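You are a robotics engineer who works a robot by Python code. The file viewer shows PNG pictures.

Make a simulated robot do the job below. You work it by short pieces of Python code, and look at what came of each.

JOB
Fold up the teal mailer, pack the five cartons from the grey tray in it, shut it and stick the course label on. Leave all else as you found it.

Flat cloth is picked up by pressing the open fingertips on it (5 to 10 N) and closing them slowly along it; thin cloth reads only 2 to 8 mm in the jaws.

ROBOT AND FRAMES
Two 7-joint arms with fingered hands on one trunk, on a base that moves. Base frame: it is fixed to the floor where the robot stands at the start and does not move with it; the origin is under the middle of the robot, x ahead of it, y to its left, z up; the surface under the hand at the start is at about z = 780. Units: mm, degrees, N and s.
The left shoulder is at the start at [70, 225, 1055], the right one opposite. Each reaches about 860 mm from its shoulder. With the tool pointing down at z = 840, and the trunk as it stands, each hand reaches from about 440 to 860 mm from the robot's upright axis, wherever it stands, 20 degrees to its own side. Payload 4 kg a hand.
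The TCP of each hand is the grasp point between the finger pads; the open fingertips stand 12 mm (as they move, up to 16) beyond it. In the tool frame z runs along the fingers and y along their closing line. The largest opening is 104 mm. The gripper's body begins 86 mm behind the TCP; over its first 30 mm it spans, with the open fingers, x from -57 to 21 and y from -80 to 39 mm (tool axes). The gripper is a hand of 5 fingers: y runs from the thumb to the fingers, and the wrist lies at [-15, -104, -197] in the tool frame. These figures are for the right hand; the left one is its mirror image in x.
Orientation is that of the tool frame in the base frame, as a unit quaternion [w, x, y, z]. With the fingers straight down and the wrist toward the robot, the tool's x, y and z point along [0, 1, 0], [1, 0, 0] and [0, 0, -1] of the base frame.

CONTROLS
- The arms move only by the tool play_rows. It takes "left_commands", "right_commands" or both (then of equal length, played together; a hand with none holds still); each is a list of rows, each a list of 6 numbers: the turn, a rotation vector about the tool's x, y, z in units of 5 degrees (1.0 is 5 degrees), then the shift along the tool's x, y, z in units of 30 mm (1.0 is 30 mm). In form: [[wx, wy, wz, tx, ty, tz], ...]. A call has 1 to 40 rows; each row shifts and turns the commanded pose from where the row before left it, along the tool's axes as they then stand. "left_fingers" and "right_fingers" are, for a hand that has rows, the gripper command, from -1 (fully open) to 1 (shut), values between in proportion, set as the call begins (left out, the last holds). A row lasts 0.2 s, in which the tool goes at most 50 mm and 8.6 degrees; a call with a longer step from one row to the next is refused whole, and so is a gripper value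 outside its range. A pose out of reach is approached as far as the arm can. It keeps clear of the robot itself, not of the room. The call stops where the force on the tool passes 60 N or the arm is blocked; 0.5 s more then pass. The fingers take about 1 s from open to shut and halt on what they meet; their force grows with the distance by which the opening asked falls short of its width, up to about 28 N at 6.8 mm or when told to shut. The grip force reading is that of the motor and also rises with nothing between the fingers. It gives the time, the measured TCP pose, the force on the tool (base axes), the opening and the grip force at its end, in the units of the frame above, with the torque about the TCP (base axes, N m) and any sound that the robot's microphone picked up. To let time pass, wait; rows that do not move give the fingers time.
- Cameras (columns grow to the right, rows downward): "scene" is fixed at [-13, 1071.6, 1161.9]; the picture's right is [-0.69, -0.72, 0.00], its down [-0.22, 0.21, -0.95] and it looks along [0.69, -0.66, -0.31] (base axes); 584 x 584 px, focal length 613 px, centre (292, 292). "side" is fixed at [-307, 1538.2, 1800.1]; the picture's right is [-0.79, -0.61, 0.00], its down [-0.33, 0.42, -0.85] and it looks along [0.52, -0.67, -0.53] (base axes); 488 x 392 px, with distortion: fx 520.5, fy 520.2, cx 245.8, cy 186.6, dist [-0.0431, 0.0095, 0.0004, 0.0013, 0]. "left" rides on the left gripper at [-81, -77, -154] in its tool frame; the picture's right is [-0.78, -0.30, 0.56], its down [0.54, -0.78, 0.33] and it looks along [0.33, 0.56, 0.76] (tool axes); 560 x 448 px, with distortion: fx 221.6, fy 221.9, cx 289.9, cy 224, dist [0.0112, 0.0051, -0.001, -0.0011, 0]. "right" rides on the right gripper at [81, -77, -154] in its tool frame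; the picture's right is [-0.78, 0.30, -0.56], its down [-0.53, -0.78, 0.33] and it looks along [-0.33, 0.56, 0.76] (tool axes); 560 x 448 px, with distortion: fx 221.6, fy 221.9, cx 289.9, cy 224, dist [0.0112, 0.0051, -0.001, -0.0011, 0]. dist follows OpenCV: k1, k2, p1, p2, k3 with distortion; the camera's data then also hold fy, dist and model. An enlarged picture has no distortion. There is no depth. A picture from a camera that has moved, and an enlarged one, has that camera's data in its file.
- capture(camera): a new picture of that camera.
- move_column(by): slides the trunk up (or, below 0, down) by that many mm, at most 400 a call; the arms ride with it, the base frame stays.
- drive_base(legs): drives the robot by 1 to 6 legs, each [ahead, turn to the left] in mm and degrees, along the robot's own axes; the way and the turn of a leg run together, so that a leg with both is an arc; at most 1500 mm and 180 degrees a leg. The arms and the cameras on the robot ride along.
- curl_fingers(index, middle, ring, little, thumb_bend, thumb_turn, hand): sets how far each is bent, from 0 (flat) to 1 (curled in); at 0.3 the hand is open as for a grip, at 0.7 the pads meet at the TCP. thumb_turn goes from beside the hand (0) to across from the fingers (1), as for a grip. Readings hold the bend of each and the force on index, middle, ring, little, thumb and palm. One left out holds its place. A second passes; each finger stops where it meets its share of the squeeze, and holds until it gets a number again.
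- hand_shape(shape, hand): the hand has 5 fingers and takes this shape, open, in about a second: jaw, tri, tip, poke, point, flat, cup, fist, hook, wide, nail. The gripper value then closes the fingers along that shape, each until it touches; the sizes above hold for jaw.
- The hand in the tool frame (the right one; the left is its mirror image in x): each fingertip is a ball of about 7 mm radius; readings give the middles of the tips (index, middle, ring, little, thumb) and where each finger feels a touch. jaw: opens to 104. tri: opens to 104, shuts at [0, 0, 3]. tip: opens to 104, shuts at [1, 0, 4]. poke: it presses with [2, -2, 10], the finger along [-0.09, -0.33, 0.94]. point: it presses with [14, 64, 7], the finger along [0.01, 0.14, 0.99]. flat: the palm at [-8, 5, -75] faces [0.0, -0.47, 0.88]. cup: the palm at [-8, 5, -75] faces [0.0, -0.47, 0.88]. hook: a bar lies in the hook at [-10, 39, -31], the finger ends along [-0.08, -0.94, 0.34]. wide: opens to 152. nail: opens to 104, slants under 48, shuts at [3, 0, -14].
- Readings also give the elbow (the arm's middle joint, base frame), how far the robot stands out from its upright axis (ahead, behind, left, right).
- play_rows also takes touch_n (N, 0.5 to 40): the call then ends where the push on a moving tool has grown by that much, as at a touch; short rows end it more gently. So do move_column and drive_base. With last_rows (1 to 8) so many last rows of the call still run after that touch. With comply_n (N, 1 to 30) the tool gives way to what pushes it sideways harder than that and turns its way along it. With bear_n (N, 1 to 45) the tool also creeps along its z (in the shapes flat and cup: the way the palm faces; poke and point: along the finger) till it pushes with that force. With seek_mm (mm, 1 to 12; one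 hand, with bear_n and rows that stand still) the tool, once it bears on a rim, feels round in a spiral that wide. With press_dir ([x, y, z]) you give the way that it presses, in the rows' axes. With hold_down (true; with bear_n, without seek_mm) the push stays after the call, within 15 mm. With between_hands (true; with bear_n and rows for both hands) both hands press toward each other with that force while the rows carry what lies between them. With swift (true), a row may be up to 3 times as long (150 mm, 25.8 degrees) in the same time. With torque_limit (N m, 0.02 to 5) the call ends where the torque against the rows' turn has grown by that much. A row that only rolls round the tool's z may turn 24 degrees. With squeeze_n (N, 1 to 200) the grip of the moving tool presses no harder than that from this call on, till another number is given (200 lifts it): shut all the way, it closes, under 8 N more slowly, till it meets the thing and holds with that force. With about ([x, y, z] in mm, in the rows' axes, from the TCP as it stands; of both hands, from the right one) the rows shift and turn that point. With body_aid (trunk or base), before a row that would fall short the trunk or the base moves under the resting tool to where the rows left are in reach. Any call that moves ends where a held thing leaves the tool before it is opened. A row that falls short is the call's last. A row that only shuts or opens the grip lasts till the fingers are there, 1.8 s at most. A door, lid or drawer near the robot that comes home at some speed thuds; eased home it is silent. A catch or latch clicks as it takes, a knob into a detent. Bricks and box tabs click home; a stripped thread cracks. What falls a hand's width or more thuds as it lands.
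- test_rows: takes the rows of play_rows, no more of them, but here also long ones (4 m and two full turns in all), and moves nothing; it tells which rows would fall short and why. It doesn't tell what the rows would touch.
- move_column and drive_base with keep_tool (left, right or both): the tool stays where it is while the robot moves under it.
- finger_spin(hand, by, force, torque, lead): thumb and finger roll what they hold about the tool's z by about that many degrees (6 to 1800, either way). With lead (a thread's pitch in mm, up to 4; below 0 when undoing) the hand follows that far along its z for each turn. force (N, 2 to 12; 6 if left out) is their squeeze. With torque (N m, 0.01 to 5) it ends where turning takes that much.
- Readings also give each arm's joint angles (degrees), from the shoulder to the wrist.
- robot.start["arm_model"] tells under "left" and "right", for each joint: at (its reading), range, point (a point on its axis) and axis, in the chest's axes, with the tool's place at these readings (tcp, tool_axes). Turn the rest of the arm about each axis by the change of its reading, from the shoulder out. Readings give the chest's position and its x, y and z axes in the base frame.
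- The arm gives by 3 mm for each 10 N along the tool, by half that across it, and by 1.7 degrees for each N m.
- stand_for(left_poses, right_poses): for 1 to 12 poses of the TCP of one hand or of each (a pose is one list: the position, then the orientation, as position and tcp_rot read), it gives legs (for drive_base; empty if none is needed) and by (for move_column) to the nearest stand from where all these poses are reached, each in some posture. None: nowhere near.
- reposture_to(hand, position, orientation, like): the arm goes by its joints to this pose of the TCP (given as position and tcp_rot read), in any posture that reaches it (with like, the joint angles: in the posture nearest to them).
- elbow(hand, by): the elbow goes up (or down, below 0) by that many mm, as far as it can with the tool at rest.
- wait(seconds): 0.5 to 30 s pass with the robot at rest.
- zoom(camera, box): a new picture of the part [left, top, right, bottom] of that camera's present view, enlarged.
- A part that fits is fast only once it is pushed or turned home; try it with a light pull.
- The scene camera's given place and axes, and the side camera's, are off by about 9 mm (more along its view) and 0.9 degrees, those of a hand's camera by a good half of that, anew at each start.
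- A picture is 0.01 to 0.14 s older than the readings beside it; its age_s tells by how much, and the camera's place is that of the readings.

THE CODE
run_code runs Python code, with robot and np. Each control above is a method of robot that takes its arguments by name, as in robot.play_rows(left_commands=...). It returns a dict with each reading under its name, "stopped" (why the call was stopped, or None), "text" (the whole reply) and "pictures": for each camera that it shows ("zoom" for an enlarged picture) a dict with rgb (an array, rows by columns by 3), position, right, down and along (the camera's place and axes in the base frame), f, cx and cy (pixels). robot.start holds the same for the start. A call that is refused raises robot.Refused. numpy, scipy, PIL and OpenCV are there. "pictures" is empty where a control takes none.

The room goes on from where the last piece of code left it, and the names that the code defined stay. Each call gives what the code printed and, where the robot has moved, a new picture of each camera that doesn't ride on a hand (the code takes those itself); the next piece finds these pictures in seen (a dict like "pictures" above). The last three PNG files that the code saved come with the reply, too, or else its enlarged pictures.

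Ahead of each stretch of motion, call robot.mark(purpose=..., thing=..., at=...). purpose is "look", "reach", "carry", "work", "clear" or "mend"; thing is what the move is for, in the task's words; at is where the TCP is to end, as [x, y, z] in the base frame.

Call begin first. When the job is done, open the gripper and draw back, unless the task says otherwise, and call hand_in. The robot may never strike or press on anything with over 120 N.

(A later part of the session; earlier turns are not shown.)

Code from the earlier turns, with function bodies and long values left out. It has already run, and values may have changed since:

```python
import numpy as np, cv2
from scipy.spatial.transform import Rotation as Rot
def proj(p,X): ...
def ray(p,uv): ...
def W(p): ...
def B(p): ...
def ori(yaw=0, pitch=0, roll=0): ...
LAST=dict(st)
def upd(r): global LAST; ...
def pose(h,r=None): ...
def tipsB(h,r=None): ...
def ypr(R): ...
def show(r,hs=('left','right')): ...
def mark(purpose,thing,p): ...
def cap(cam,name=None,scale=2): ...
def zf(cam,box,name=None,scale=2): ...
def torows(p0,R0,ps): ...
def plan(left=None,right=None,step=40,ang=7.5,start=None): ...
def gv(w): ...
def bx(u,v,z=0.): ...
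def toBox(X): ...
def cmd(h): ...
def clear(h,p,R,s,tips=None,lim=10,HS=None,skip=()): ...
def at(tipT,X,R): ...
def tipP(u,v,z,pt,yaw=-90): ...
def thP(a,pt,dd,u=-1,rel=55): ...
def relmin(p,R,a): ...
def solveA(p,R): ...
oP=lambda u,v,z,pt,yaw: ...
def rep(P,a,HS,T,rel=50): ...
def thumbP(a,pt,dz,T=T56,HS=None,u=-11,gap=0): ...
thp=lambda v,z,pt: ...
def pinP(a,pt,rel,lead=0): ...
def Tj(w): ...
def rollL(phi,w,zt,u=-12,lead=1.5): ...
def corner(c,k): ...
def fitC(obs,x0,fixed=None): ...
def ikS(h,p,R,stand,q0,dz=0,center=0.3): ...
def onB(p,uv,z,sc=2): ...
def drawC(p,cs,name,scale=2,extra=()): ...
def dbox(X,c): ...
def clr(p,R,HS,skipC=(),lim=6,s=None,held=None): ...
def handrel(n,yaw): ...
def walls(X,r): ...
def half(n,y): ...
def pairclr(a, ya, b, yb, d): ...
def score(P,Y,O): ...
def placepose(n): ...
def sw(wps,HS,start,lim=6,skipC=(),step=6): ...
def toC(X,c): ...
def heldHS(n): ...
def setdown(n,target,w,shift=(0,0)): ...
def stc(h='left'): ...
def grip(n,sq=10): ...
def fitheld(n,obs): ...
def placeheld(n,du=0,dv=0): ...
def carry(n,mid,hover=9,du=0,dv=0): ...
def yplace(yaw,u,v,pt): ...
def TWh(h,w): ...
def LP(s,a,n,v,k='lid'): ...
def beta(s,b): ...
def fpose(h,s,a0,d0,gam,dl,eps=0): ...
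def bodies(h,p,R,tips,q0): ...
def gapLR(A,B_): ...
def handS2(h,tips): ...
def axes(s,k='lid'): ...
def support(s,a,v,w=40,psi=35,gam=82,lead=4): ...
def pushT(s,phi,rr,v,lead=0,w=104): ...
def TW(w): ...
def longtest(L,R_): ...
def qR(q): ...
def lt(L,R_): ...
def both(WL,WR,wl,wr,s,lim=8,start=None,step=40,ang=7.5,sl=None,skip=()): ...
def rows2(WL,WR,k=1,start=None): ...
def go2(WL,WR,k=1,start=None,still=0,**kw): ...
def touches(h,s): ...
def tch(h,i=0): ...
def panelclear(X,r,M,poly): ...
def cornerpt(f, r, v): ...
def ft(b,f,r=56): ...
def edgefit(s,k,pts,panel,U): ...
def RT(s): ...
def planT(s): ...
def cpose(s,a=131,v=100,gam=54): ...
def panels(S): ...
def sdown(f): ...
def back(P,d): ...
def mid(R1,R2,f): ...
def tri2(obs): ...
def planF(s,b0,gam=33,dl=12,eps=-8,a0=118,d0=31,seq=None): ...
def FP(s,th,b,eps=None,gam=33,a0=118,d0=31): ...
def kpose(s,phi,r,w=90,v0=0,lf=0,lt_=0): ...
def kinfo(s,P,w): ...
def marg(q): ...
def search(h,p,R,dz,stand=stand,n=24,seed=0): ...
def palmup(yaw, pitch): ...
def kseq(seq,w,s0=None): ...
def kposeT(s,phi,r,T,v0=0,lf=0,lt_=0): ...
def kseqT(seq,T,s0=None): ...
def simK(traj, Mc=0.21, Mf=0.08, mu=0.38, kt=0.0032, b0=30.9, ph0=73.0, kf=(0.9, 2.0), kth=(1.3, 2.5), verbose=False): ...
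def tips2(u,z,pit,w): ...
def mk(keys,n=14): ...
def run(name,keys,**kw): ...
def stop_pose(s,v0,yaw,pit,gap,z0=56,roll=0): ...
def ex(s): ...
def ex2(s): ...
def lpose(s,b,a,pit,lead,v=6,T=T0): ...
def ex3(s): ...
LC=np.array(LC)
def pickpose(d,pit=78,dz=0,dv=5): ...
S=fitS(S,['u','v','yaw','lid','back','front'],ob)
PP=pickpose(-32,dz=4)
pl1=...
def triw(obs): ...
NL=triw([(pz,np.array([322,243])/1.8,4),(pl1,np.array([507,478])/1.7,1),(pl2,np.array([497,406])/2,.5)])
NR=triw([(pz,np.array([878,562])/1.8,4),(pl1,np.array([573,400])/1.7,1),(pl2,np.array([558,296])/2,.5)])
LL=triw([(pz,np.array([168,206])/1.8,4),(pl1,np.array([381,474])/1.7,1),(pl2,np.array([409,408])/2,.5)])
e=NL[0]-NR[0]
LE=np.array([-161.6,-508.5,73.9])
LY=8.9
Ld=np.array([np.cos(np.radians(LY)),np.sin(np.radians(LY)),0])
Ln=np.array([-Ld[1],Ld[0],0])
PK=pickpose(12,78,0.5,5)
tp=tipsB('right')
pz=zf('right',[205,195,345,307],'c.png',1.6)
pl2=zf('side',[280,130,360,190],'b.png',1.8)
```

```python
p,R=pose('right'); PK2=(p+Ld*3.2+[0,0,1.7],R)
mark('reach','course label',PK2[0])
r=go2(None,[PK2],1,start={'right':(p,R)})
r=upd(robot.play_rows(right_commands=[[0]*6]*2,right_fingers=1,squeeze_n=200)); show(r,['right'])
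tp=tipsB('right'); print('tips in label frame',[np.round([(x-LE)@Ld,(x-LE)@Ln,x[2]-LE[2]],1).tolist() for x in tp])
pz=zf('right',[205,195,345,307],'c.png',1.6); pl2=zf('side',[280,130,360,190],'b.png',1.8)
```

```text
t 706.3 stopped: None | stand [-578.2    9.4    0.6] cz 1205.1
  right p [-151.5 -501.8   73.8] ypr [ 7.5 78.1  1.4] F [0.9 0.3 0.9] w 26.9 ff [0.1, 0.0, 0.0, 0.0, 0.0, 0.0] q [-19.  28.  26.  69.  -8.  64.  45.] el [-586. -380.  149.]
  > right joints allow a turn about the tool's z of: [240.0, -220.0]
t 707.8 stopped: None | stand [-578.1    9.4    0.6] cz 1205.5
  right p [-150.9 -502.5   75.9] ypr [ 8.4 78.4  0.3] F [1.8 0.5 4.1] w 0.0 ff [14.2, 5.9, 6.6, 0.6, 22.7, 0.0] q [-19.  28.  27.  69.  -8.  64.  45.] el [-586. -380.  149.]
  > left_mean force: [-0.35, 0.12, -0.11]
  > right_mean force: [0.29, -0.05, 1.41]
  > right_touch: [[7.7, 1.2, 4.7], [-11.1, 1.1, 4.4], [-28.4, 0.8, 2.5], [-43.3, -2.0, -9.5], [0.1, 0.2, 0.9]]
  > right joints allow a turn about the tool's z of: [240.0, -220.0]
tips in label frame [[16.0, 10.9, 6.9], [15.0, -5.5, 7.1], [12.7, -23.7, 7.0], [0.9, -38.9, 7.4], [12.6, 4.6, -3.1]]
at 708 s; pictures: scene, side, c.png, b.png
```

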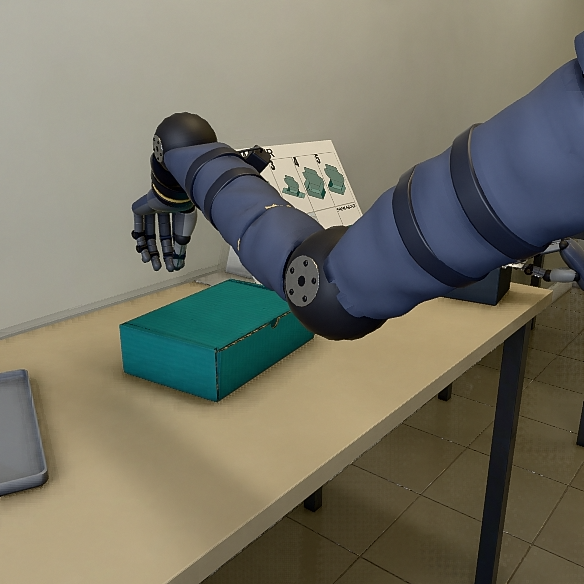

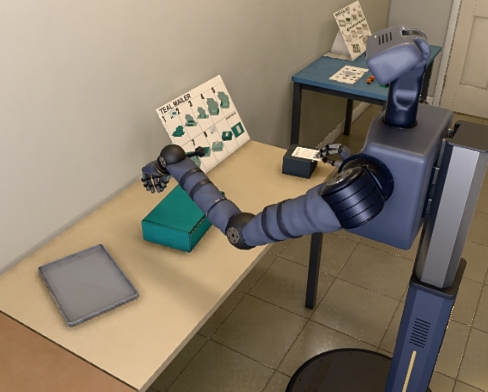

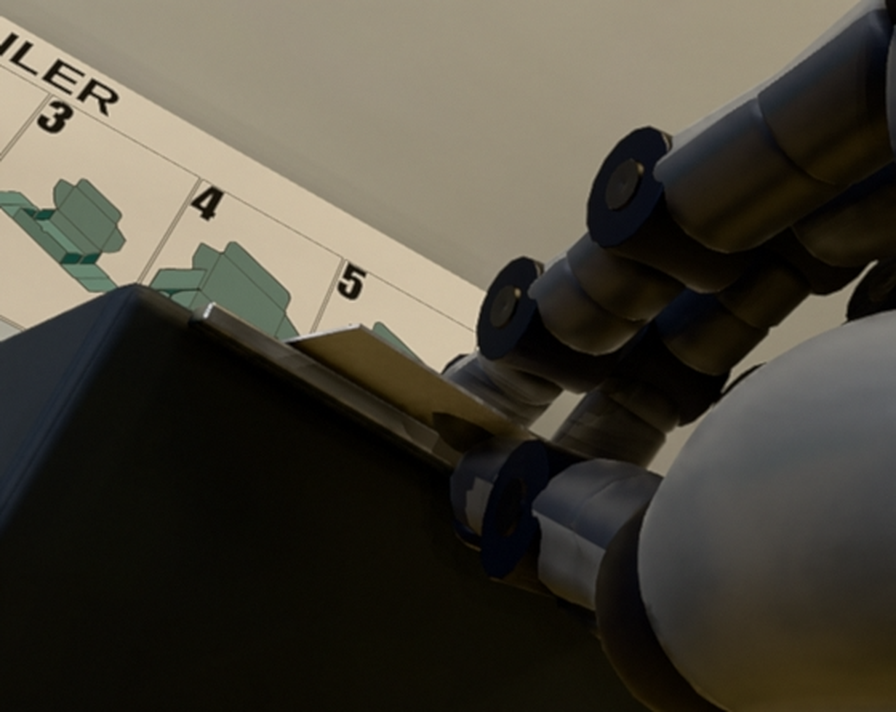

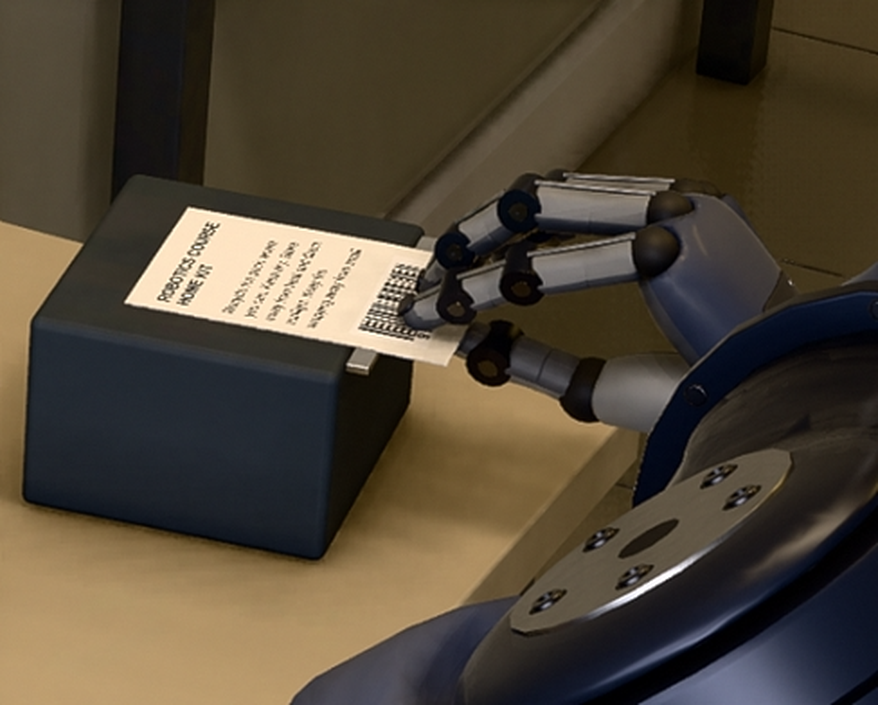

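```python
p,R=pose('right'); LT0=np.array([R.T@(x-p) for x in (LE+Ld*114+Ln*38,LE+Ld*114-Ln*38,LE-Ln*38,LE+Ln*38)]); print(LT0.round(1))
Q1=(p-Ld*16+[0,0,8],R)
mark('carry','course label',Q1[0])
r=go2(None,[Q1],4,start={'right':(p,R)},touch_n=9)
pz=zf('right',[185,175,345,303],'c.png',1.6); pl2=zf('side',[280,130,360,190],'b.png',1.8)
```

```text
[[ 34.   18.7 100.8]
 [-42.   18.8 100.9]
 [-42.3  -4.2 -10.7]
 [ 33.7  -4.3 -10.9]]
t 709.1 stopped: None | stand [-578.2    9.4    0.6] cz 1205.5
  right p [-168.2 -503.7   81.3] ypr [ 7.6 78.   1.1] F [0.3 0.2 0.7] w 0.0 ff [15.1, 7.9, 0.1, 0.0, 23.0, 0.0] q [-22.  28.  28.  72.  -8.  64.  46.] el [-600. -379.  151.]
  > right_touch: [[7.0, 3.0, 3.8], [-9.5, 2.9, 2.8], -, -, [0.8, 2.9, 1.5]]
  > right joints allow a turn about the tool's z of: [240.0, -230.0]
at 709 s; pictures: scene, side, c.png, b.png
```

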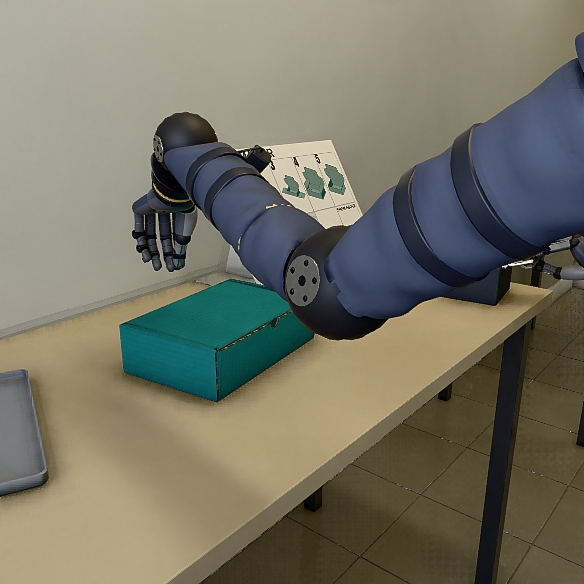

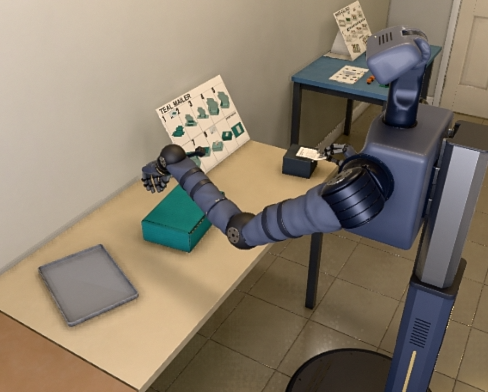

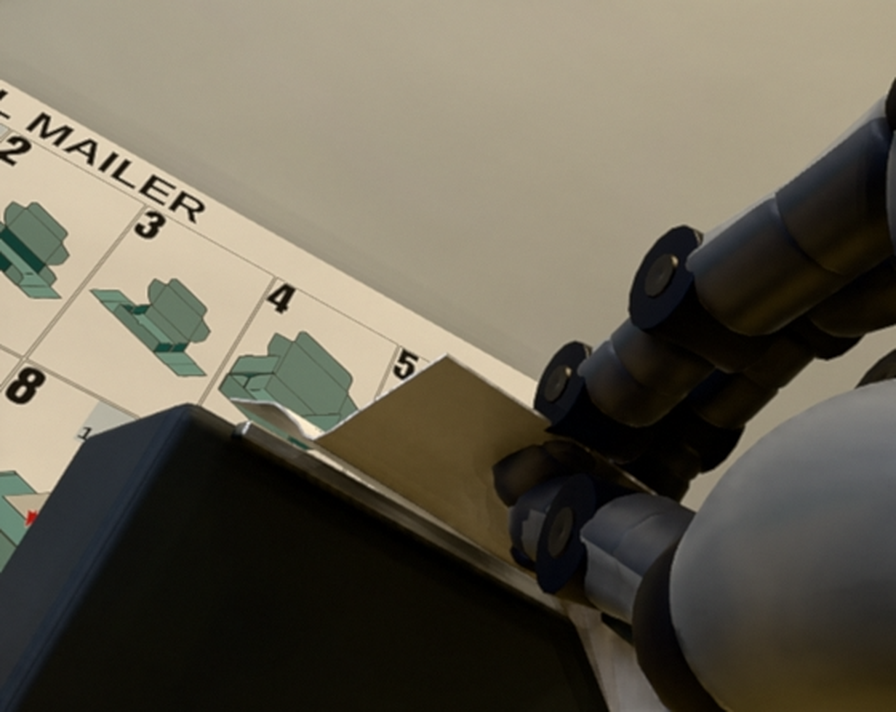

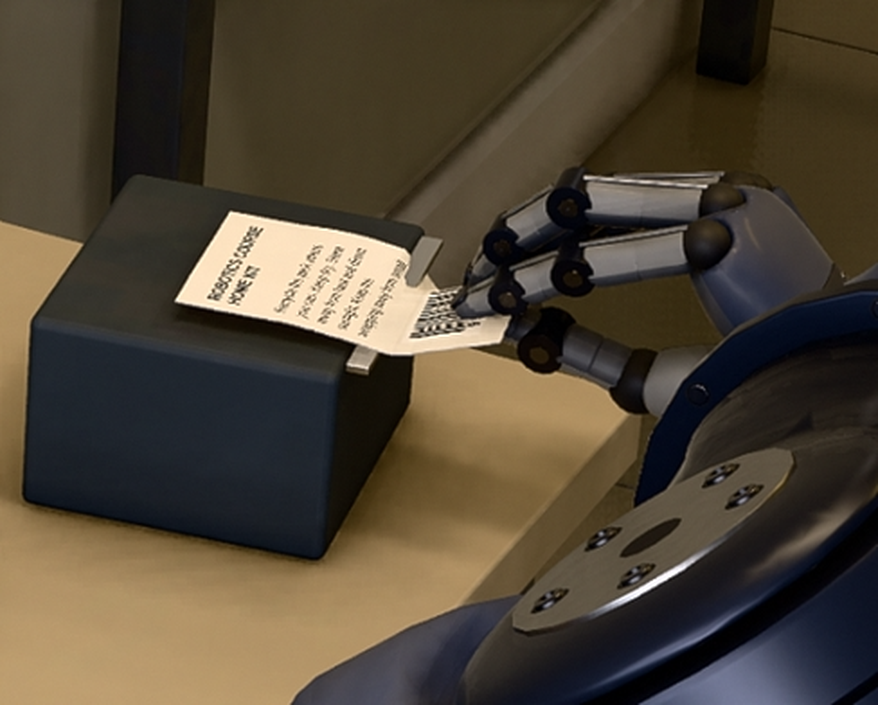

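```python
p,R=pose('right')
HP=(bx(-45,-15,205),ori(S['yaw'],72))
WRb=[(p+[-6,0,60],R),(np.array([-150,-465,205.]),ori(8,76)),(np.array([-70,-280,215.]),ori(8,74)),(np.array([15,-90,210.]),ori(8,72)),HP]
a=plan(None,WRb,34,7,{'right':(p,R)}); t=robot.test_rows(**a)['text']; print(len(a['right_commands']),t.split('\nright fing')[0])
Lh=pose('left'); both([Lh],WRb,2,0,S,lim=10)
PLc=at([0,0,3.5],bx(-42,-14.5,106),ori(S['yaw'],60))
print(robot.test_rows(right_commands=torows(p,R,WRb+[PLc]))['text'].split('\nright fing')[0])
if 'every row' in t:
    mark('carry','course label',HP[0])
    r=upd(robot.play_rows(**a)); show(r,['right'])
    pr=cap('right','c.png',1.8); pb=zf('scene',[170,150,370,400],'a.png',1.6); pa=zf('side',[130,130,260,260],'b.png',1.9)
```

```text
22 every row is in reach
rows 19 gap (22, 'cam', 'i1', 19.0) q {'left': array([  50.,   -3.,  -15.,   61., -161.,   66.,  169.]), 'right': array([  5., -20., -12.,  94.,   4.,   7., -23.])}
  left {}
  right {}
every row is in reach
t 716.0 stopped: None | stand [-578.2    9.4    0.6] cz 1203.1
  right p [ 50.6   5.  206.3] ypr [ 8.2 72.1 -0.1] F [-0.6  0.2  0.1] w 0.0 ff [15.4, 7.7, 0.1, 0.0, 23.2, 0.1] q [ 23.  12. -48.  94.  98.  41. -84.] el [-370. -268.  128.]
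  > right_touch: [[5.7, 3.4, 2.7], [-12.0, 1.6, 2.3], -, -, [-1.8, 1.9, 2.1]]
  > right joints allow a turn about the tool's z of: [40.0, -120.0]
at 716 s; pictures: scene, side, c.png, a.png, b.png
```

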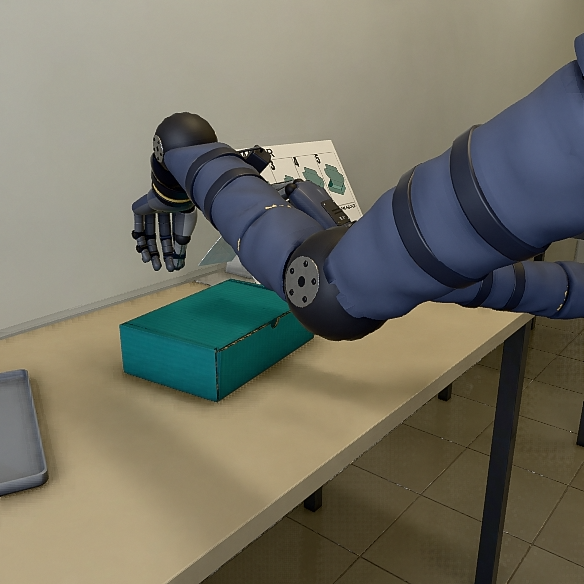

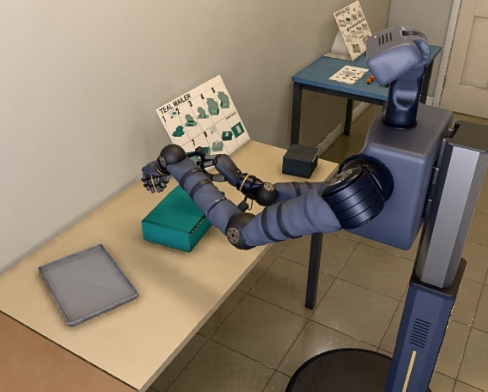

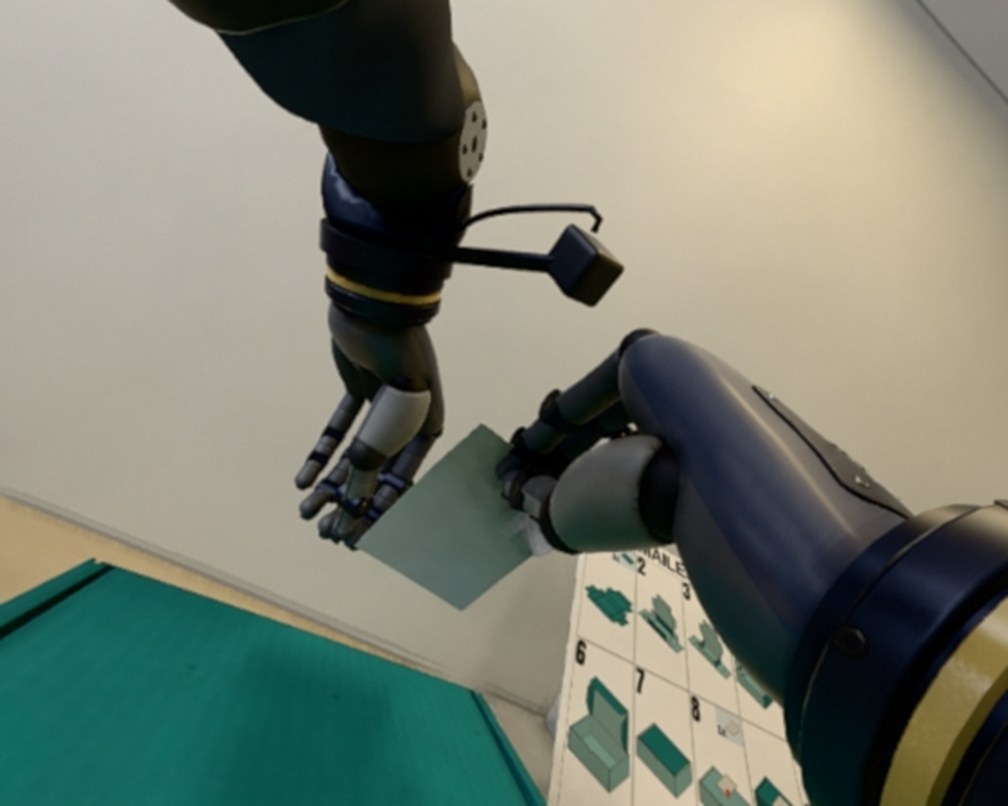

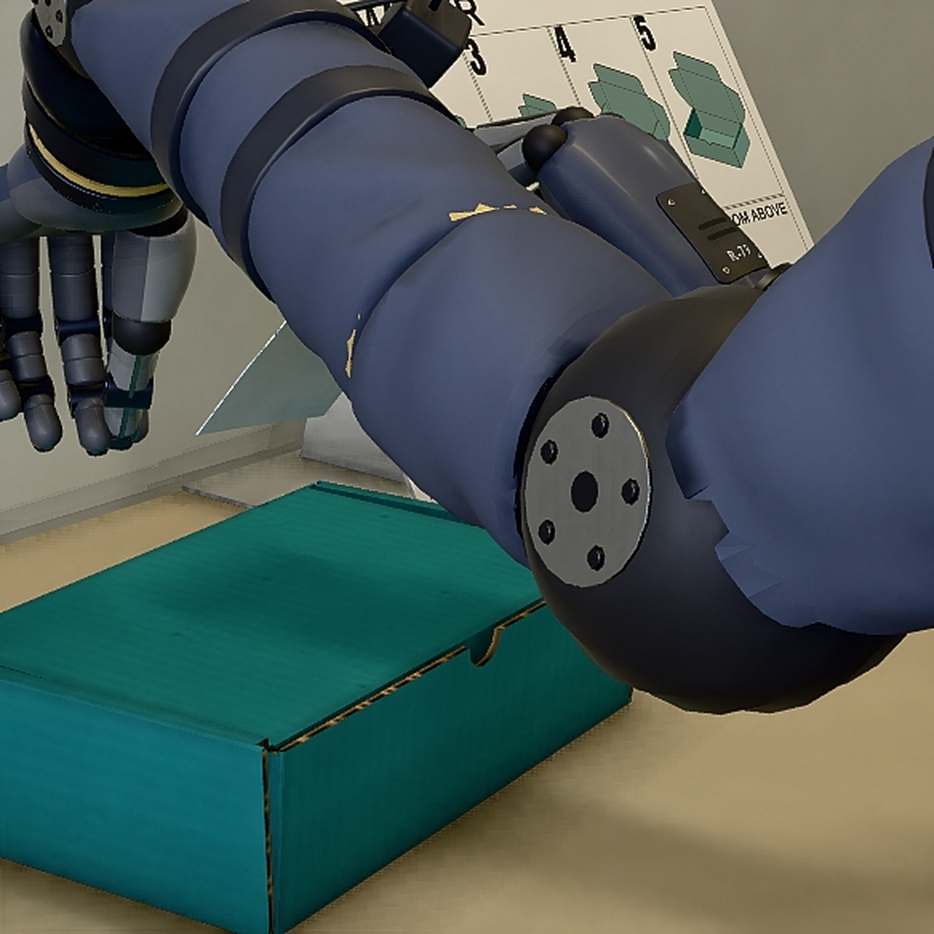

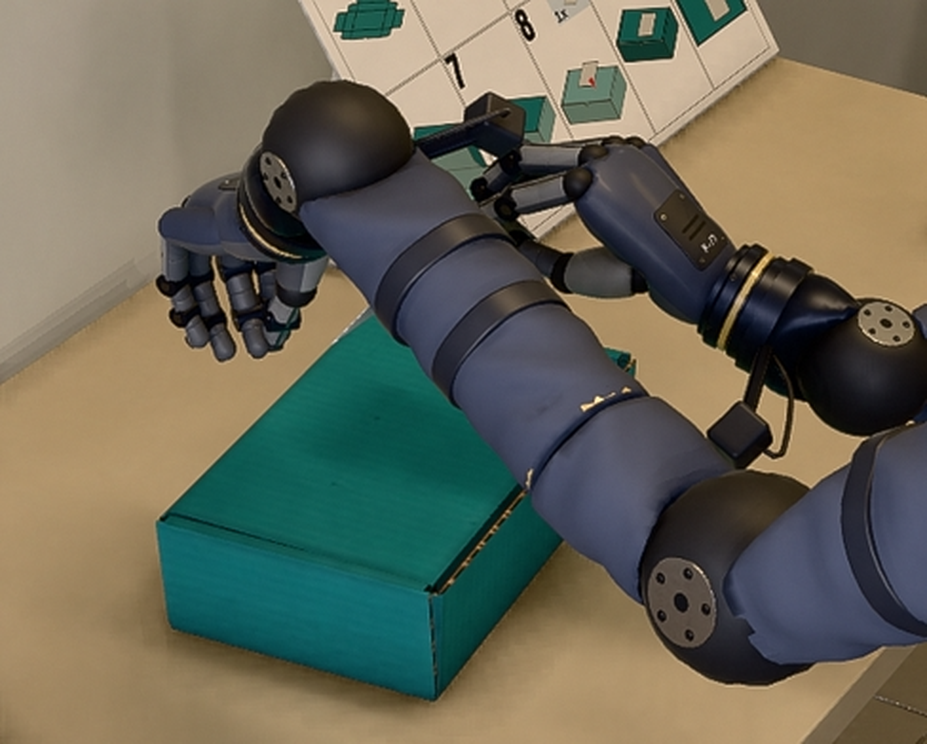

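```python
pc=cap('left','a.png',1.8); pz=zf('right',[180,222,340,350],'c.png',1.8); pb2=zf('scene',[185,215,265,295],'b.png',1.5)
```

```text
at 716 s; pictures: a.png, c.png, b.png
```

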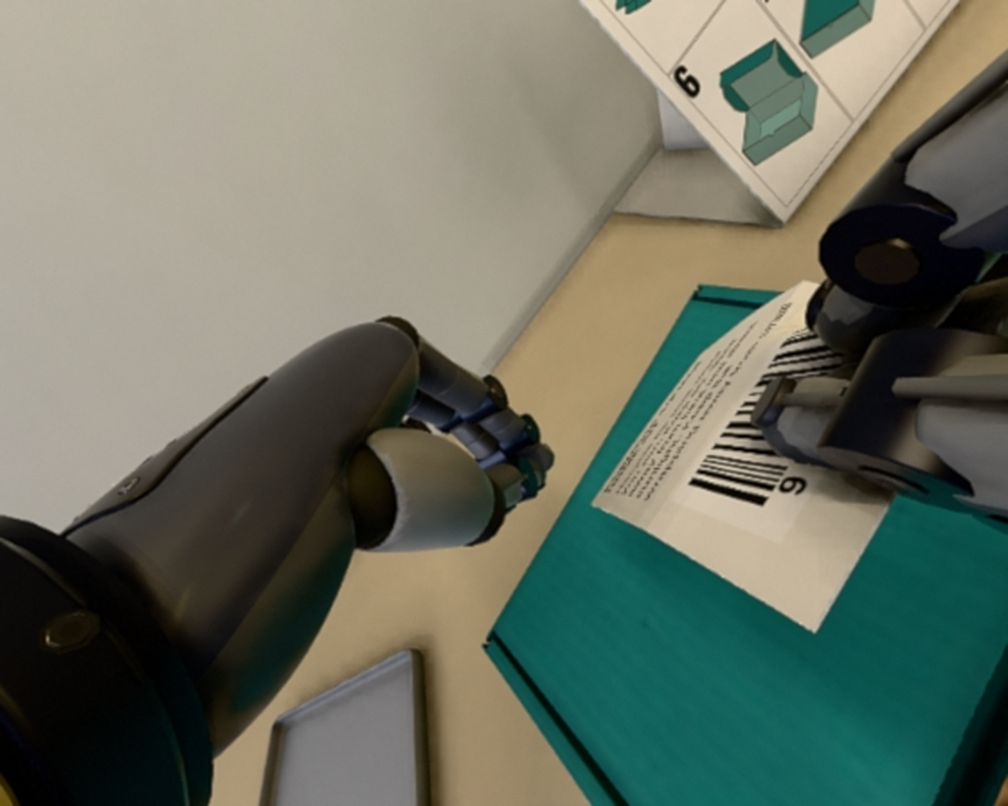

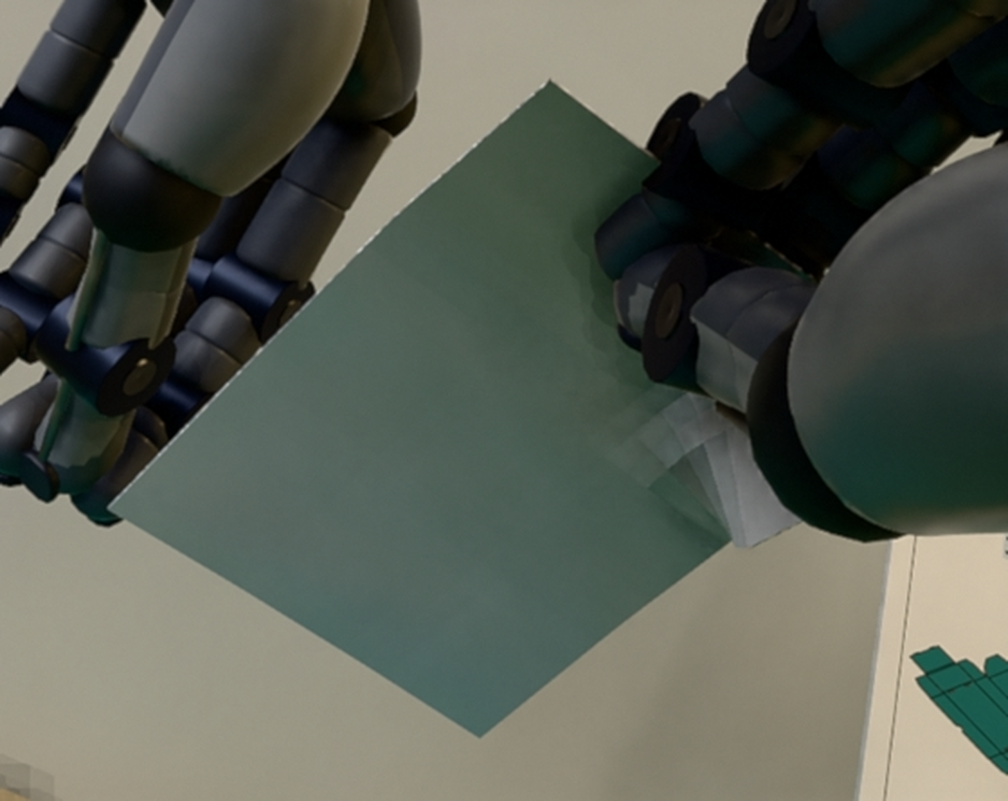

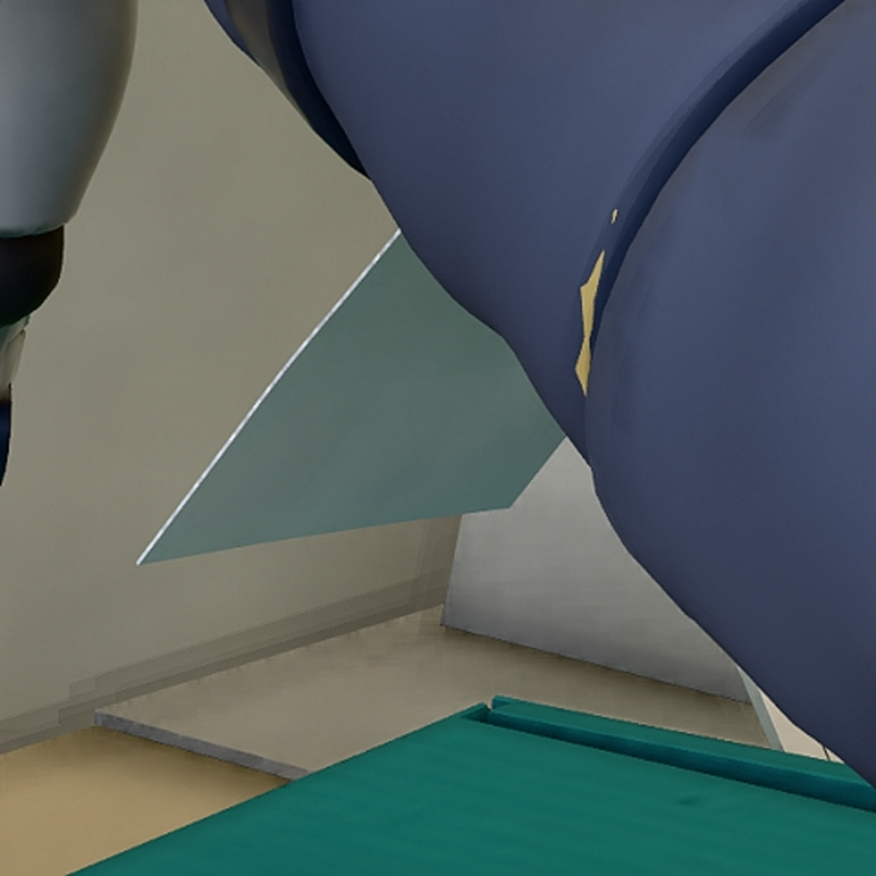

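```python
FLc=triw([(pz,np.array([108,508])/1.8,1),(pb2,np.array([138,563])/1.5,1)])
FRc=triw([(pz,np.array([479,737])/1.8,1),(pb2,np.array([511,507])/1.5,1)])
NLc=triw([(pz,np.array([550,80])/1.8,1),(pc,np.array([815,633])/1.8,1)])
p,R=pose('right')
for n,(X,e) in (('FL',FLc),('FR',FRc),('NL',NLc)): print(n,'box',toBox(X).round(1),'tool',(R.T@(X-p)).round(1),e,'in left cam',(proj(pc,W(X))*1.8).round())
print('TCP box',toBox(p).round(1),'w',np.linalg.norm(FLc[0]-FRc[0]),'chord',np.linalg.norm(FLc[0]-NLc[0]))
print(LAST['right_fingertips'])
for nm,X in (('lid back R',LP(S,0,-1.4,-114.5)),('lid back L',LP(S,0,-1.4,114.5))): print(nm,'scene',(proj(pb2,W(X))*1.5).round(),'left',(proj(pc,W(X))*1.8).round(),'right',(proj(pr,W(X))*1.8).round())
```

```text
FL box [ 29.1  22.4 138.5] tool [ 37.4 -41.6  91.7] [np.float64(0.7), np.float64(0.7)] in left cam [592. 506.]
FR box [ 23.6 -51.2 130.3] tool [-36.1 -51.4  88.4] [np.float64(0.1), np.float64(0.1)] in left cam [704. 363.]
NL box [-51.5  16.3 217. ] tool [32.   8.3 -9.2] [np.float64(0.1), np.float64(0.1)] in left cam [814. 634.]
TCP box [-45.1 -15.6 206.3] w 74.23824604341287 chord 112.66012765812958
[[6.1, 4.3, 3.5], [-12.8, 6.4, 2.9], [-27.5, -2.4, -2.6], [-42.2, 0.7, -12.5], [-0.4, -1.8, 0.5]]
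lid back R scene [479. 717.] left [697. 302.] right [472. 692.]
lid back L scene [-615. 1171.] left [499. 631.] right [119. 568.]
at 716 s; pictures: none, as the robot has not moved
```

```python
p,R=pose('right'); fl,fr,nl=[R.T@(x[0]-p) for x in (FLc,FRc,NLc)]
l=(fl-nl)/np.linalg.norm(fl-nl); c=(fl-fr)/np.linalg.norm(fl-fr); c=c-0.7*(c@l)*l; c/=np.linalg.norm(c)
Rfix=Rot.align_vectors([[1,0,0]],[c])[0].as_matrix(); print('fix',np.degrees(Rot.from_matrix(Rfix).as_rotvec()))
def RLab(pit): return ori(S['yaw'],pit)@Rfix
fc=(fl+fr)/2; nc=nl-(fl-fr)/2; print('far',(Rfix@fc).round(1),'near',(Rfix@nc).round(1))
UF,VT=57,-19.5; zl=toBox(LP(S,24,-1.4,0))[2]; print('lid z at far end',zl,'hinge',toBox(LP(S,0,0,0)).round(1))
Hover=at(fc,bx(UF,VT,zl+14),RLab(72)); Touch=at(fc,bx(UF,VT,zl),RLab(72))
print('hover',toBox(Hover[0]).round(1),'touch',toBox(Touch[0]).round(1),ypr(Touch[1]))
tb=toBox(Touch[0]); ch=np.hypot(tb[0]-UF,tb[2]-zl); print('chord',ch)
Lay=[(bx(UF-np.sqrt(ch**2-(z-zl)**2),tb[1],z),RLab(72)) for z in (135,124,114,105)]
print([toBox(x[0]).round(1) for x in Lay])
print(robot.test_rows(right_commands=torows(p,R,[Hover,Touch]+Lay))['text'].split('\nright fing')[0])
TR=np.array(LAST['right_fingertips'])
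print(clear('right',*Lay[-1],S,HS=handS2('right',TWh('right',22)),lim=25))
qr=np.array(LAST['right_joint angles']); br=bodies('right',*Lay[-1],TR,qr); print(br[3].round(),'el',br[5][3].round(),'wr',br[5][5].round())
print(LAST['left_fingertips'],LAST['left_joint angles'])
for yaw,pit,ro in ((-25,8,0),(-15,5,0),(-10,0,0),(-25,0,0),(-20,5,-10),(-20,5,10)):
    LPin=at([5,0,4],bx(45,VT,zl+7),ori(yaw,pit,ro)); bl=bodies('left',*LPin,TWh('left',2),np.array(LAST['left_joint angles']))
    print(yaw,pit,ro,gapLR(bl,br),bl[3].round(),robot.test_rows(left_commands=torows(*pose('left'),[(LPin[0]+[0,0,30],LPin[1]),LPin]))['text'].split('\nleft fing')[0])
```

```text
fix [ 0.   1.5 -8.1]
far [ -3.5 -46.3  90.1] near [ -4.5   4.1 -10.7]
lid z at far end 73.03270300149235 hinge [79.   0.  72.3]
hover [-14.4 -16.  158.9] touch [-14.4 -16.  144.9] [ 32.4  70.4 -22. ]
chord 101.28779263415451
[array([-23.1, -16. , 135. ]), array([-30.5, -16. , 124. ]), array([-35.6, -16. , 114. ]), array([-39.1, -16. , 105. ])]
every row is in reach
{'tT>lid': 7.4, 't2>lid': 9.5, 't2>front': 12.4, 't2>tuck': 15.7, 't1>front': 18.3, 't1>lid': 24.4, 't1>tuck': 24.8}
[ 23.  13. -54.  77.  77.  42. -62.] el [-368. -276.  130.] wr [-155.  -58.   70.]
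[[-6.4, 8.7, 3.3], [9.2, 1.7, 3.2], [27.9, 3.9, 1.5], [42.0, 6.7, -10.9], [-1.4, 3.0, 1.0]] [50.3, -1.4, -18.5, 62.3, -159.9, 65.6, 172.3]
-25 8 0 (37, 't1', 'm2') [  48.   -7.  -18.   55. -161.   57.  169.] left hand would fall short: row 1, 2 (row 1: joint 5, 7 at its end (1 is at the shoulder); short by 33.0 mm and 1.0 degrees; another posture of the arm reaches the last pose; with body_aid the robot looks for a place from which the rows are in reach)
-15 5 0 (38, 't1', 'm2') [  51.   -8.  -14.   48. -161.   58.  169.] left hand would fall short: row 1, 2 (row 1: joint 5, 7 at its end (1 is at the shoulder); short by 55.0 mm and 9.0 degrees; the last pose is in reach with the trunk moved by -50.0 mm; with body_aid the robot looks for a place from which the rows are in reach)
-10 0 0 (43, 't1', 'm3') [  74.  -14.  -11.    5. -161.   47.  169.] left hand would fall short: row 1, 2 (row 1: joint 5, 7 at its end (1 is at the shoulder); short by 58.0 mm and 16.0 degrees; the last pose is in reach with the trunk moved by -50.0 mm; with body_aid the robot looks for a place from which the rows are in reach)
-25 0 0 (44, 't1', 'm2') [  56.   -9.  -19.   43. -161.   62.  169.] left hand would fall short: row 1, 2 (row 1: joint 5, 7 at its end (1 is at the shoulder); short by 33.0 mm and 4.0 degrees; another posture of the arm reaches the last pose; with body_aid the robot looks for a place from which the rows are in reach)
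-20 5 -10 (46, 't2', 'iT') [  49.  -10.   -8.   50. -161.   60.  169.] left hand would fall short: row 1, 2 (row 1: joint 5, 7 at its end (1 is at the shoulder); short by 33.0 mm and 6.0 degrees; another posture of the arm reaches the last pose; with body_aid the robot looks for a place from which the rows are in reach)
-20 5 10 (31, 't1', 'm2') [  53.   -6.  -24.   48. -161.   58.  169.] left hand would fall short: row 1, 2 (row 1: joint 5, 7 at its end (1 is at the shoulder); short by 55.0 mm and 11.0 degrees; the last pose is in reach with the trunk moved by -50.0 mm; with body_aid the robot looks for a place from which the rows are in reach)
at 716 s; pictures: scene, side
```

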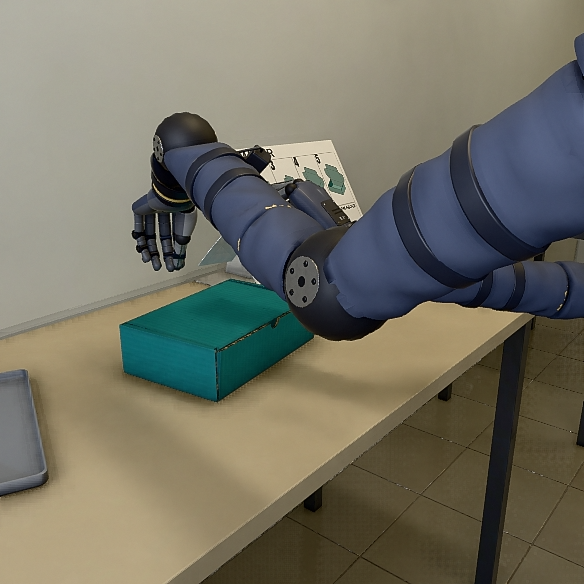

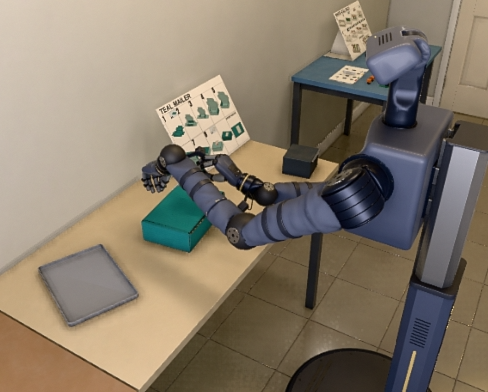

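```python
res=[]
for yaw in (-30,-40,-50,-60):
    for pit in (10,20,30):
        for ro in (0,-12,-24):
            Rr=ori(yaw,pit,ro); LPin=at([5,0,4],bx(45,VT,zl+7),Rr); LEnd=at([5,0,4],bx(-48,VT,zl+5),Rr)
            t=robot.test_rows(left_commands=torows(*pose('left'),[(LPin[0]+[0,0,30],Rr),LPin]))['text']
            ok='every row' in t
            if ok:
                t2=robot.test_rows(left_commands=torows(*pose('left'),[(LPin[0]+[0,0,30],Rr),LPin,LEnd]))['text']
                bl=bodies('left',*LPin,TWh('left',2),np.array(LAST['left_joint angles']))
                print(yaw,pit,ro,'wipe ok' if 'every row' in t2 else 'wipe NO',gapLR(bl,br),bl[3].round(),{k:v for k,v in clear('left',*LPin,S,HS=handS2('left',TWh('left',2)),lim=6).items()})
```

```text
-30 10 0 wipe NO (37, 't1', 'm2') [  46.   -6.  -21.   58. -160.   56.  169.] {'tT>lid': -1.2, 'mT>lid': 1.5, 'iT>lid': 1.8, 'rT>lid': 5.4}
-30 10 -12 wipe ok (46, 't2', 'iT') [  50.   -2.  -22.   51. -142.   55.  165.] {'tT>lid': -0.2, 'mT>lid': 0.3, 'rT>lid': 0.7, 'iT>lid': 4.1, 'm3>lid': 5.3, 'r3>lid': 5.7}
-30 10 -24 wipe ok (52, 't2', 'iT') [  54.   -1.  -18.   40. -126.   56.  157.] {'rT>lid': -3.8, 'mT>lid': -0.9, 'tT>lid': 0.7, 'r3>lid': 0.8, 'lT>lid': 1.1, 'lT>back': 2.5, 'm3>lid': 3.9, 'r3>back': 4.0, 'rT>back': 5.3}
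-30 20 0 wipe NO (24, 'cam', 'm1') [  39.   -6.  -16.   65. -160.   48.  163.] {'tT>lid': -2.7, 'mT>lid': 2.9, 'iT>lid': 3.2, 't2>lid': 5.4}
-30 20 -12 wipe ok (39, 't1', 'iT') [  42.   -2.  -17.   58. -140.   49.  158.] {'tT>lid': -1.8, 'mT>lid': 1.7, 'rT>lid': 2.3, 'iT>lid': 5.3}
-30 20 -24 wipe ok (47, 't2', 'iT') [  47.   -0.  -16.   48. -121.   51.  149.] {'rT>lid': -2.1, 'tT>lid': -0.9, 'mT>lid': 0.6, 'lT>lid': 2.9, 'r3>lid': 3.5, 'lT>back': 4.3, 'rT>back': 5.7}
-30 30 0 wipe ok (12, 'cam', 'palm') [  32.   -8.  -10.   68. -155.   39.  152.] {'tT>lid': -4.2, 't2>lid': 2.9, 'mT>lid': 4.1, 'iT>lid': 4.4}
-30 30 -12 wipe ok (31, 'cam', 'i1') [  37.   -1.  -16.   62. -131.   40.  148.] {'tT>lid': -3.4, 'mT>lid': 3.1, 't2>lid': 3.7, 'rT>lid': 3.8}
-30 30 -24 wipe ok (44, 't2', 'iT') [  42.    1.  -15.   51. -109.   44.  136.] {'tT>lid': -2.6, 'rT>lid': -0.3, 'mT>lid': 2.0, 't2>lid': 4.0, 'lT>lid': 4.7}
-40 10 0 wipe ok (41, 't1', 'iT') [  51.   -0.  -29.   53. -143.   55.  159.] {'tT>lid': -1.2, 'mT>lid': 1.5, 'iT>lid': 1.9, 'rT>lid': 5.3}
-40 10 -12 wipe ok (49, 't2', 'iT') [  55.   -1.  -26.   42. -127.   56.  151.] {'tT>lid': -0.2, 'mT>lid': 0.3, 'rT>lid': 0.7, 'iT>lid': 4.1, 'm3>lid': 5.3, 'r3>lid': 5.6}
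-40 10 -24 wipe ok (55, 't2', 'iT') [  65.   -4.  -18.   17. -115.   58.  136.] {'rT>lid': -3.9, 'mT>lid': -0.9, 'tT>lid': 0.7, 'r3>lid': 0.8, 'lT>lid': 1.7, 'lT>back': 2.6, 'r3>back': 3.4, 'rT>back': 3.8, 'm3>lid': 3.9}
-40 20 0 wipe ok (32, 'cam', 'i1') [  43.   -0.  -23.   60. -141.   48.  152.] {'tT>lid': -2.7, 'mT>lid': 2.9, 'iT>lid': 3.2, 't2>lid': 5.4}
-40 20 -12 wipe ok (45, 't2', 'iT') [  48.    1.  -22.   50. -123.   51.  144.] {'tT>lid': -1.8, 'mT>lid': 1.7, 'rT>lid': 2.2, 'iT>lid': 5.4}
-40 20 -24 wipe ok (53, 't2', 'iT') [  56.   -1.  -16.   31. -109.   56.  132.] {'rT>lid': -2.1, 'tT>lid': -0.9, 'mT>lid': 0.6, 'lT>lid': 3.3, 'r3>lid': 3.5, 'rT>back': 4.3, 'lT>back': 4.4, 'r3>back': 5.9}
-40 30 0 wipe ok (22, 'cam', 'palm') [  38.    1.  -20.   63. -133.   39.  143.] {'tT>lid': -4.3, 't2>lid': 2.9, 'mT>lid': 4.1, 'iT>lid': 4.5}
-40 30 -12 wipe ok (41, 't1', 'iT') [  43.    3.  -20.   53. -112.   44.  133.] {'tT>lid': -3.4, 'mT>lid': 3.1, 'rT>lid': 3.7, 't2>lid': 3.7}
-40 30 -24 wipe ok (50, 't2', 'iT') [  51.    0.  -13.   35. -100.   54.  120.] {'tT>lid': -2.6, 'rT>lid': -0.3, 'mT>lid': 2.0, 't2>lid': 4.0, 'lT>lid': 4.9, 'rT>back': 5.3, 'r3>lid': 6.0}
-50 10 0 wipe ok (45, 't2', 'iT') [  55.    1.  -32.   46. -129.   55.  144.] {'tT>lid': -1.2, 'mT>lid': 1.5, 'iT>lid': 1.9, 'rT>lid': 5.3}
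-50 10 -12 wipe ok (53, 't2', 'iT') [  63.   -3.  -26.   25. -116.   59.  132.] {'tT>lid': -0.2, 'mT>lid': 0.3, 'rT>lid': 0.7, 'iT>lid': 4.2, 'm3>lid': 5.4, 'rT>back': 5.5, 'r3>lid': 5.6}
-50 20 0 wipe ok (40, 't1', 'iT') [  48.    3.  -27.   53. -124.   49.  137.] {'tT>lid': -2.8, 'mT>lid': 2.9, 'iT>lid': 3.3, 't2>lid': 5.4}
-50 20 -12 wipe ok (50, 't2', 'iT') [  55.    0.  -22.   36. -111.   56.  127.] {'tT>lid': -1.8, 'mT>lid': 1.7, 'rT>lid': 2.2, 'iT>lid': 5.4}
-50 30 0 wipe ok (36, 't1', 'iT') [  43.    4.  -25.   55. -112.   42.  127.] {'tT>lid': -4.3, 't2>lid': 2.9, 'mT>lid': 4.2, 'iT>lid': 4.5}
-50 30 -12 wipe ok (48, 't2', 'iT') [  50.    1.  -18.   39. -102.   53.  116.] {'tT>lid': -3.4, 'mT>lid': 3.1, 't2>lid': 3.6, 'rT>lid': 3.7}
-60 10 0 wipe ok (48, 't2', 'iT') [  60.   -0.  -31.   35. -118.   58.  127.] {'tT>lid': -1.2, 'mT>lid': 1.6, 'iT>lid': 2.0, 'rT>lid': 5.3}
-60 20 0 wipe ok (46, 't2', 'iT') [  54.    2.  -27.   42. -111.   55.  120.] {'tT>lid': -2.8, 'mT>lid': 2.9, 'iT>lid': 3.3, 't2>lid': 5.3}
-60 30 0 wipe ok (45, 't1', 'iT') [  49.    3.  -22.   43. -101.   52.  109.] {'tT>lid': -4.3, 't2>lid': 2.8, 'mT>lid': 4.2, 'iT>lid': 4.6}
at 716 s; pictures: scene, side
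```

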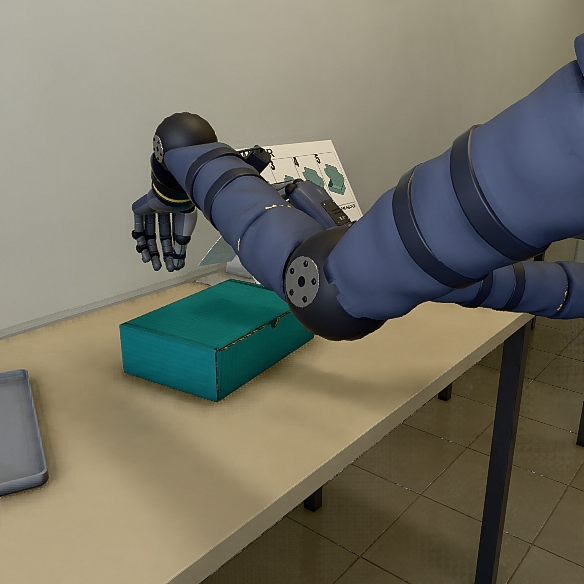

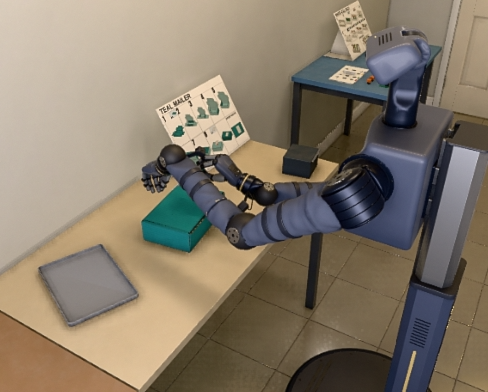

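```python
RLf=ori(-37,10,-9); LS=(bx(64,42,132),RLf)
both([LS],[Hover],2,0,S,lim=10)
mark('carry','course label',Hover[0])
r=go2([LS],[Hover],5,start={'left':pose('left'),'right':pose('right')},still=2)
pc=cap('left','a.png',1.8); pz=zf('right',[170,232,330,360],'c.png',1.8); pb2=zf('scene',[160,250,260,350],'b.png',1.5)
for nm,X in (('FL',bx(UF,VT+37.5,zl+14)),('FR',bx(UF,VT-37.5,zl+14))): print(nm,'scene',(proj(pb2,W(X))*1.5).round(),'left',(proj(pc,W(X))*1.8).round(),'right',(proj(pz,W(X))*1.8).round())
```

```text
rows 3 gap (27, 'cam', 'i1', 0.3) q {'left': array([  58.,    9.,  -32.,   51., -123.,   59.,  158.]), 'right': array([ 26.,  12., -50.,  82.,  86.,  36., -72.])}
  left {}
  right {}
t 717.6 stopped: None | stand [-578.2    9.4    0.6] cz 1203.2
  left p [151.   75.2 131.2] ypr [-36.6   9.5  -8.8] F [ 0.5 -0.2 -0.5] w 0.3 ff [0.0, 0.0, 0.0, 0.1, 0.0, 0.0] q [  55.    4.  -19.   51. -135.   64.  154.] el [-233.  250.  252.]
  right p [ 80.8   9.3 158.7] ypr [ 32.3  70.3 -22.3] F [ 0.   0.3 -0.5] w 0.0 ff [14.0, 8.7, 0.2, 0.0, 22.5, 0.1] q [ 28.  13. -52.  82.  88.  38. -72.] el [-350. -273.  141.]
  > left_mean force: [-0.1, 0.14, 0.03]
  > right_mean force: [0.17, 0.13, -0.67]
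  > right_touch: [[6.2, 3.6, 3.3], [-10.4, 1.1, 1.4], -, -, [0.5, 1.7, 3.6]]
  > left joints allow a turn about the tool's z of: [20.0, -20.0]
  > right joints allow a turn about the tool's z of: [50.0, -120.0]
FL scene [232. 408.] left [593. 480.] right [165. 436.]
FR scene [505. 296.] left [642. 368.] right [533. 676.]
at 718 s; pictures: scene, side, a.png, c.png, b.png
```

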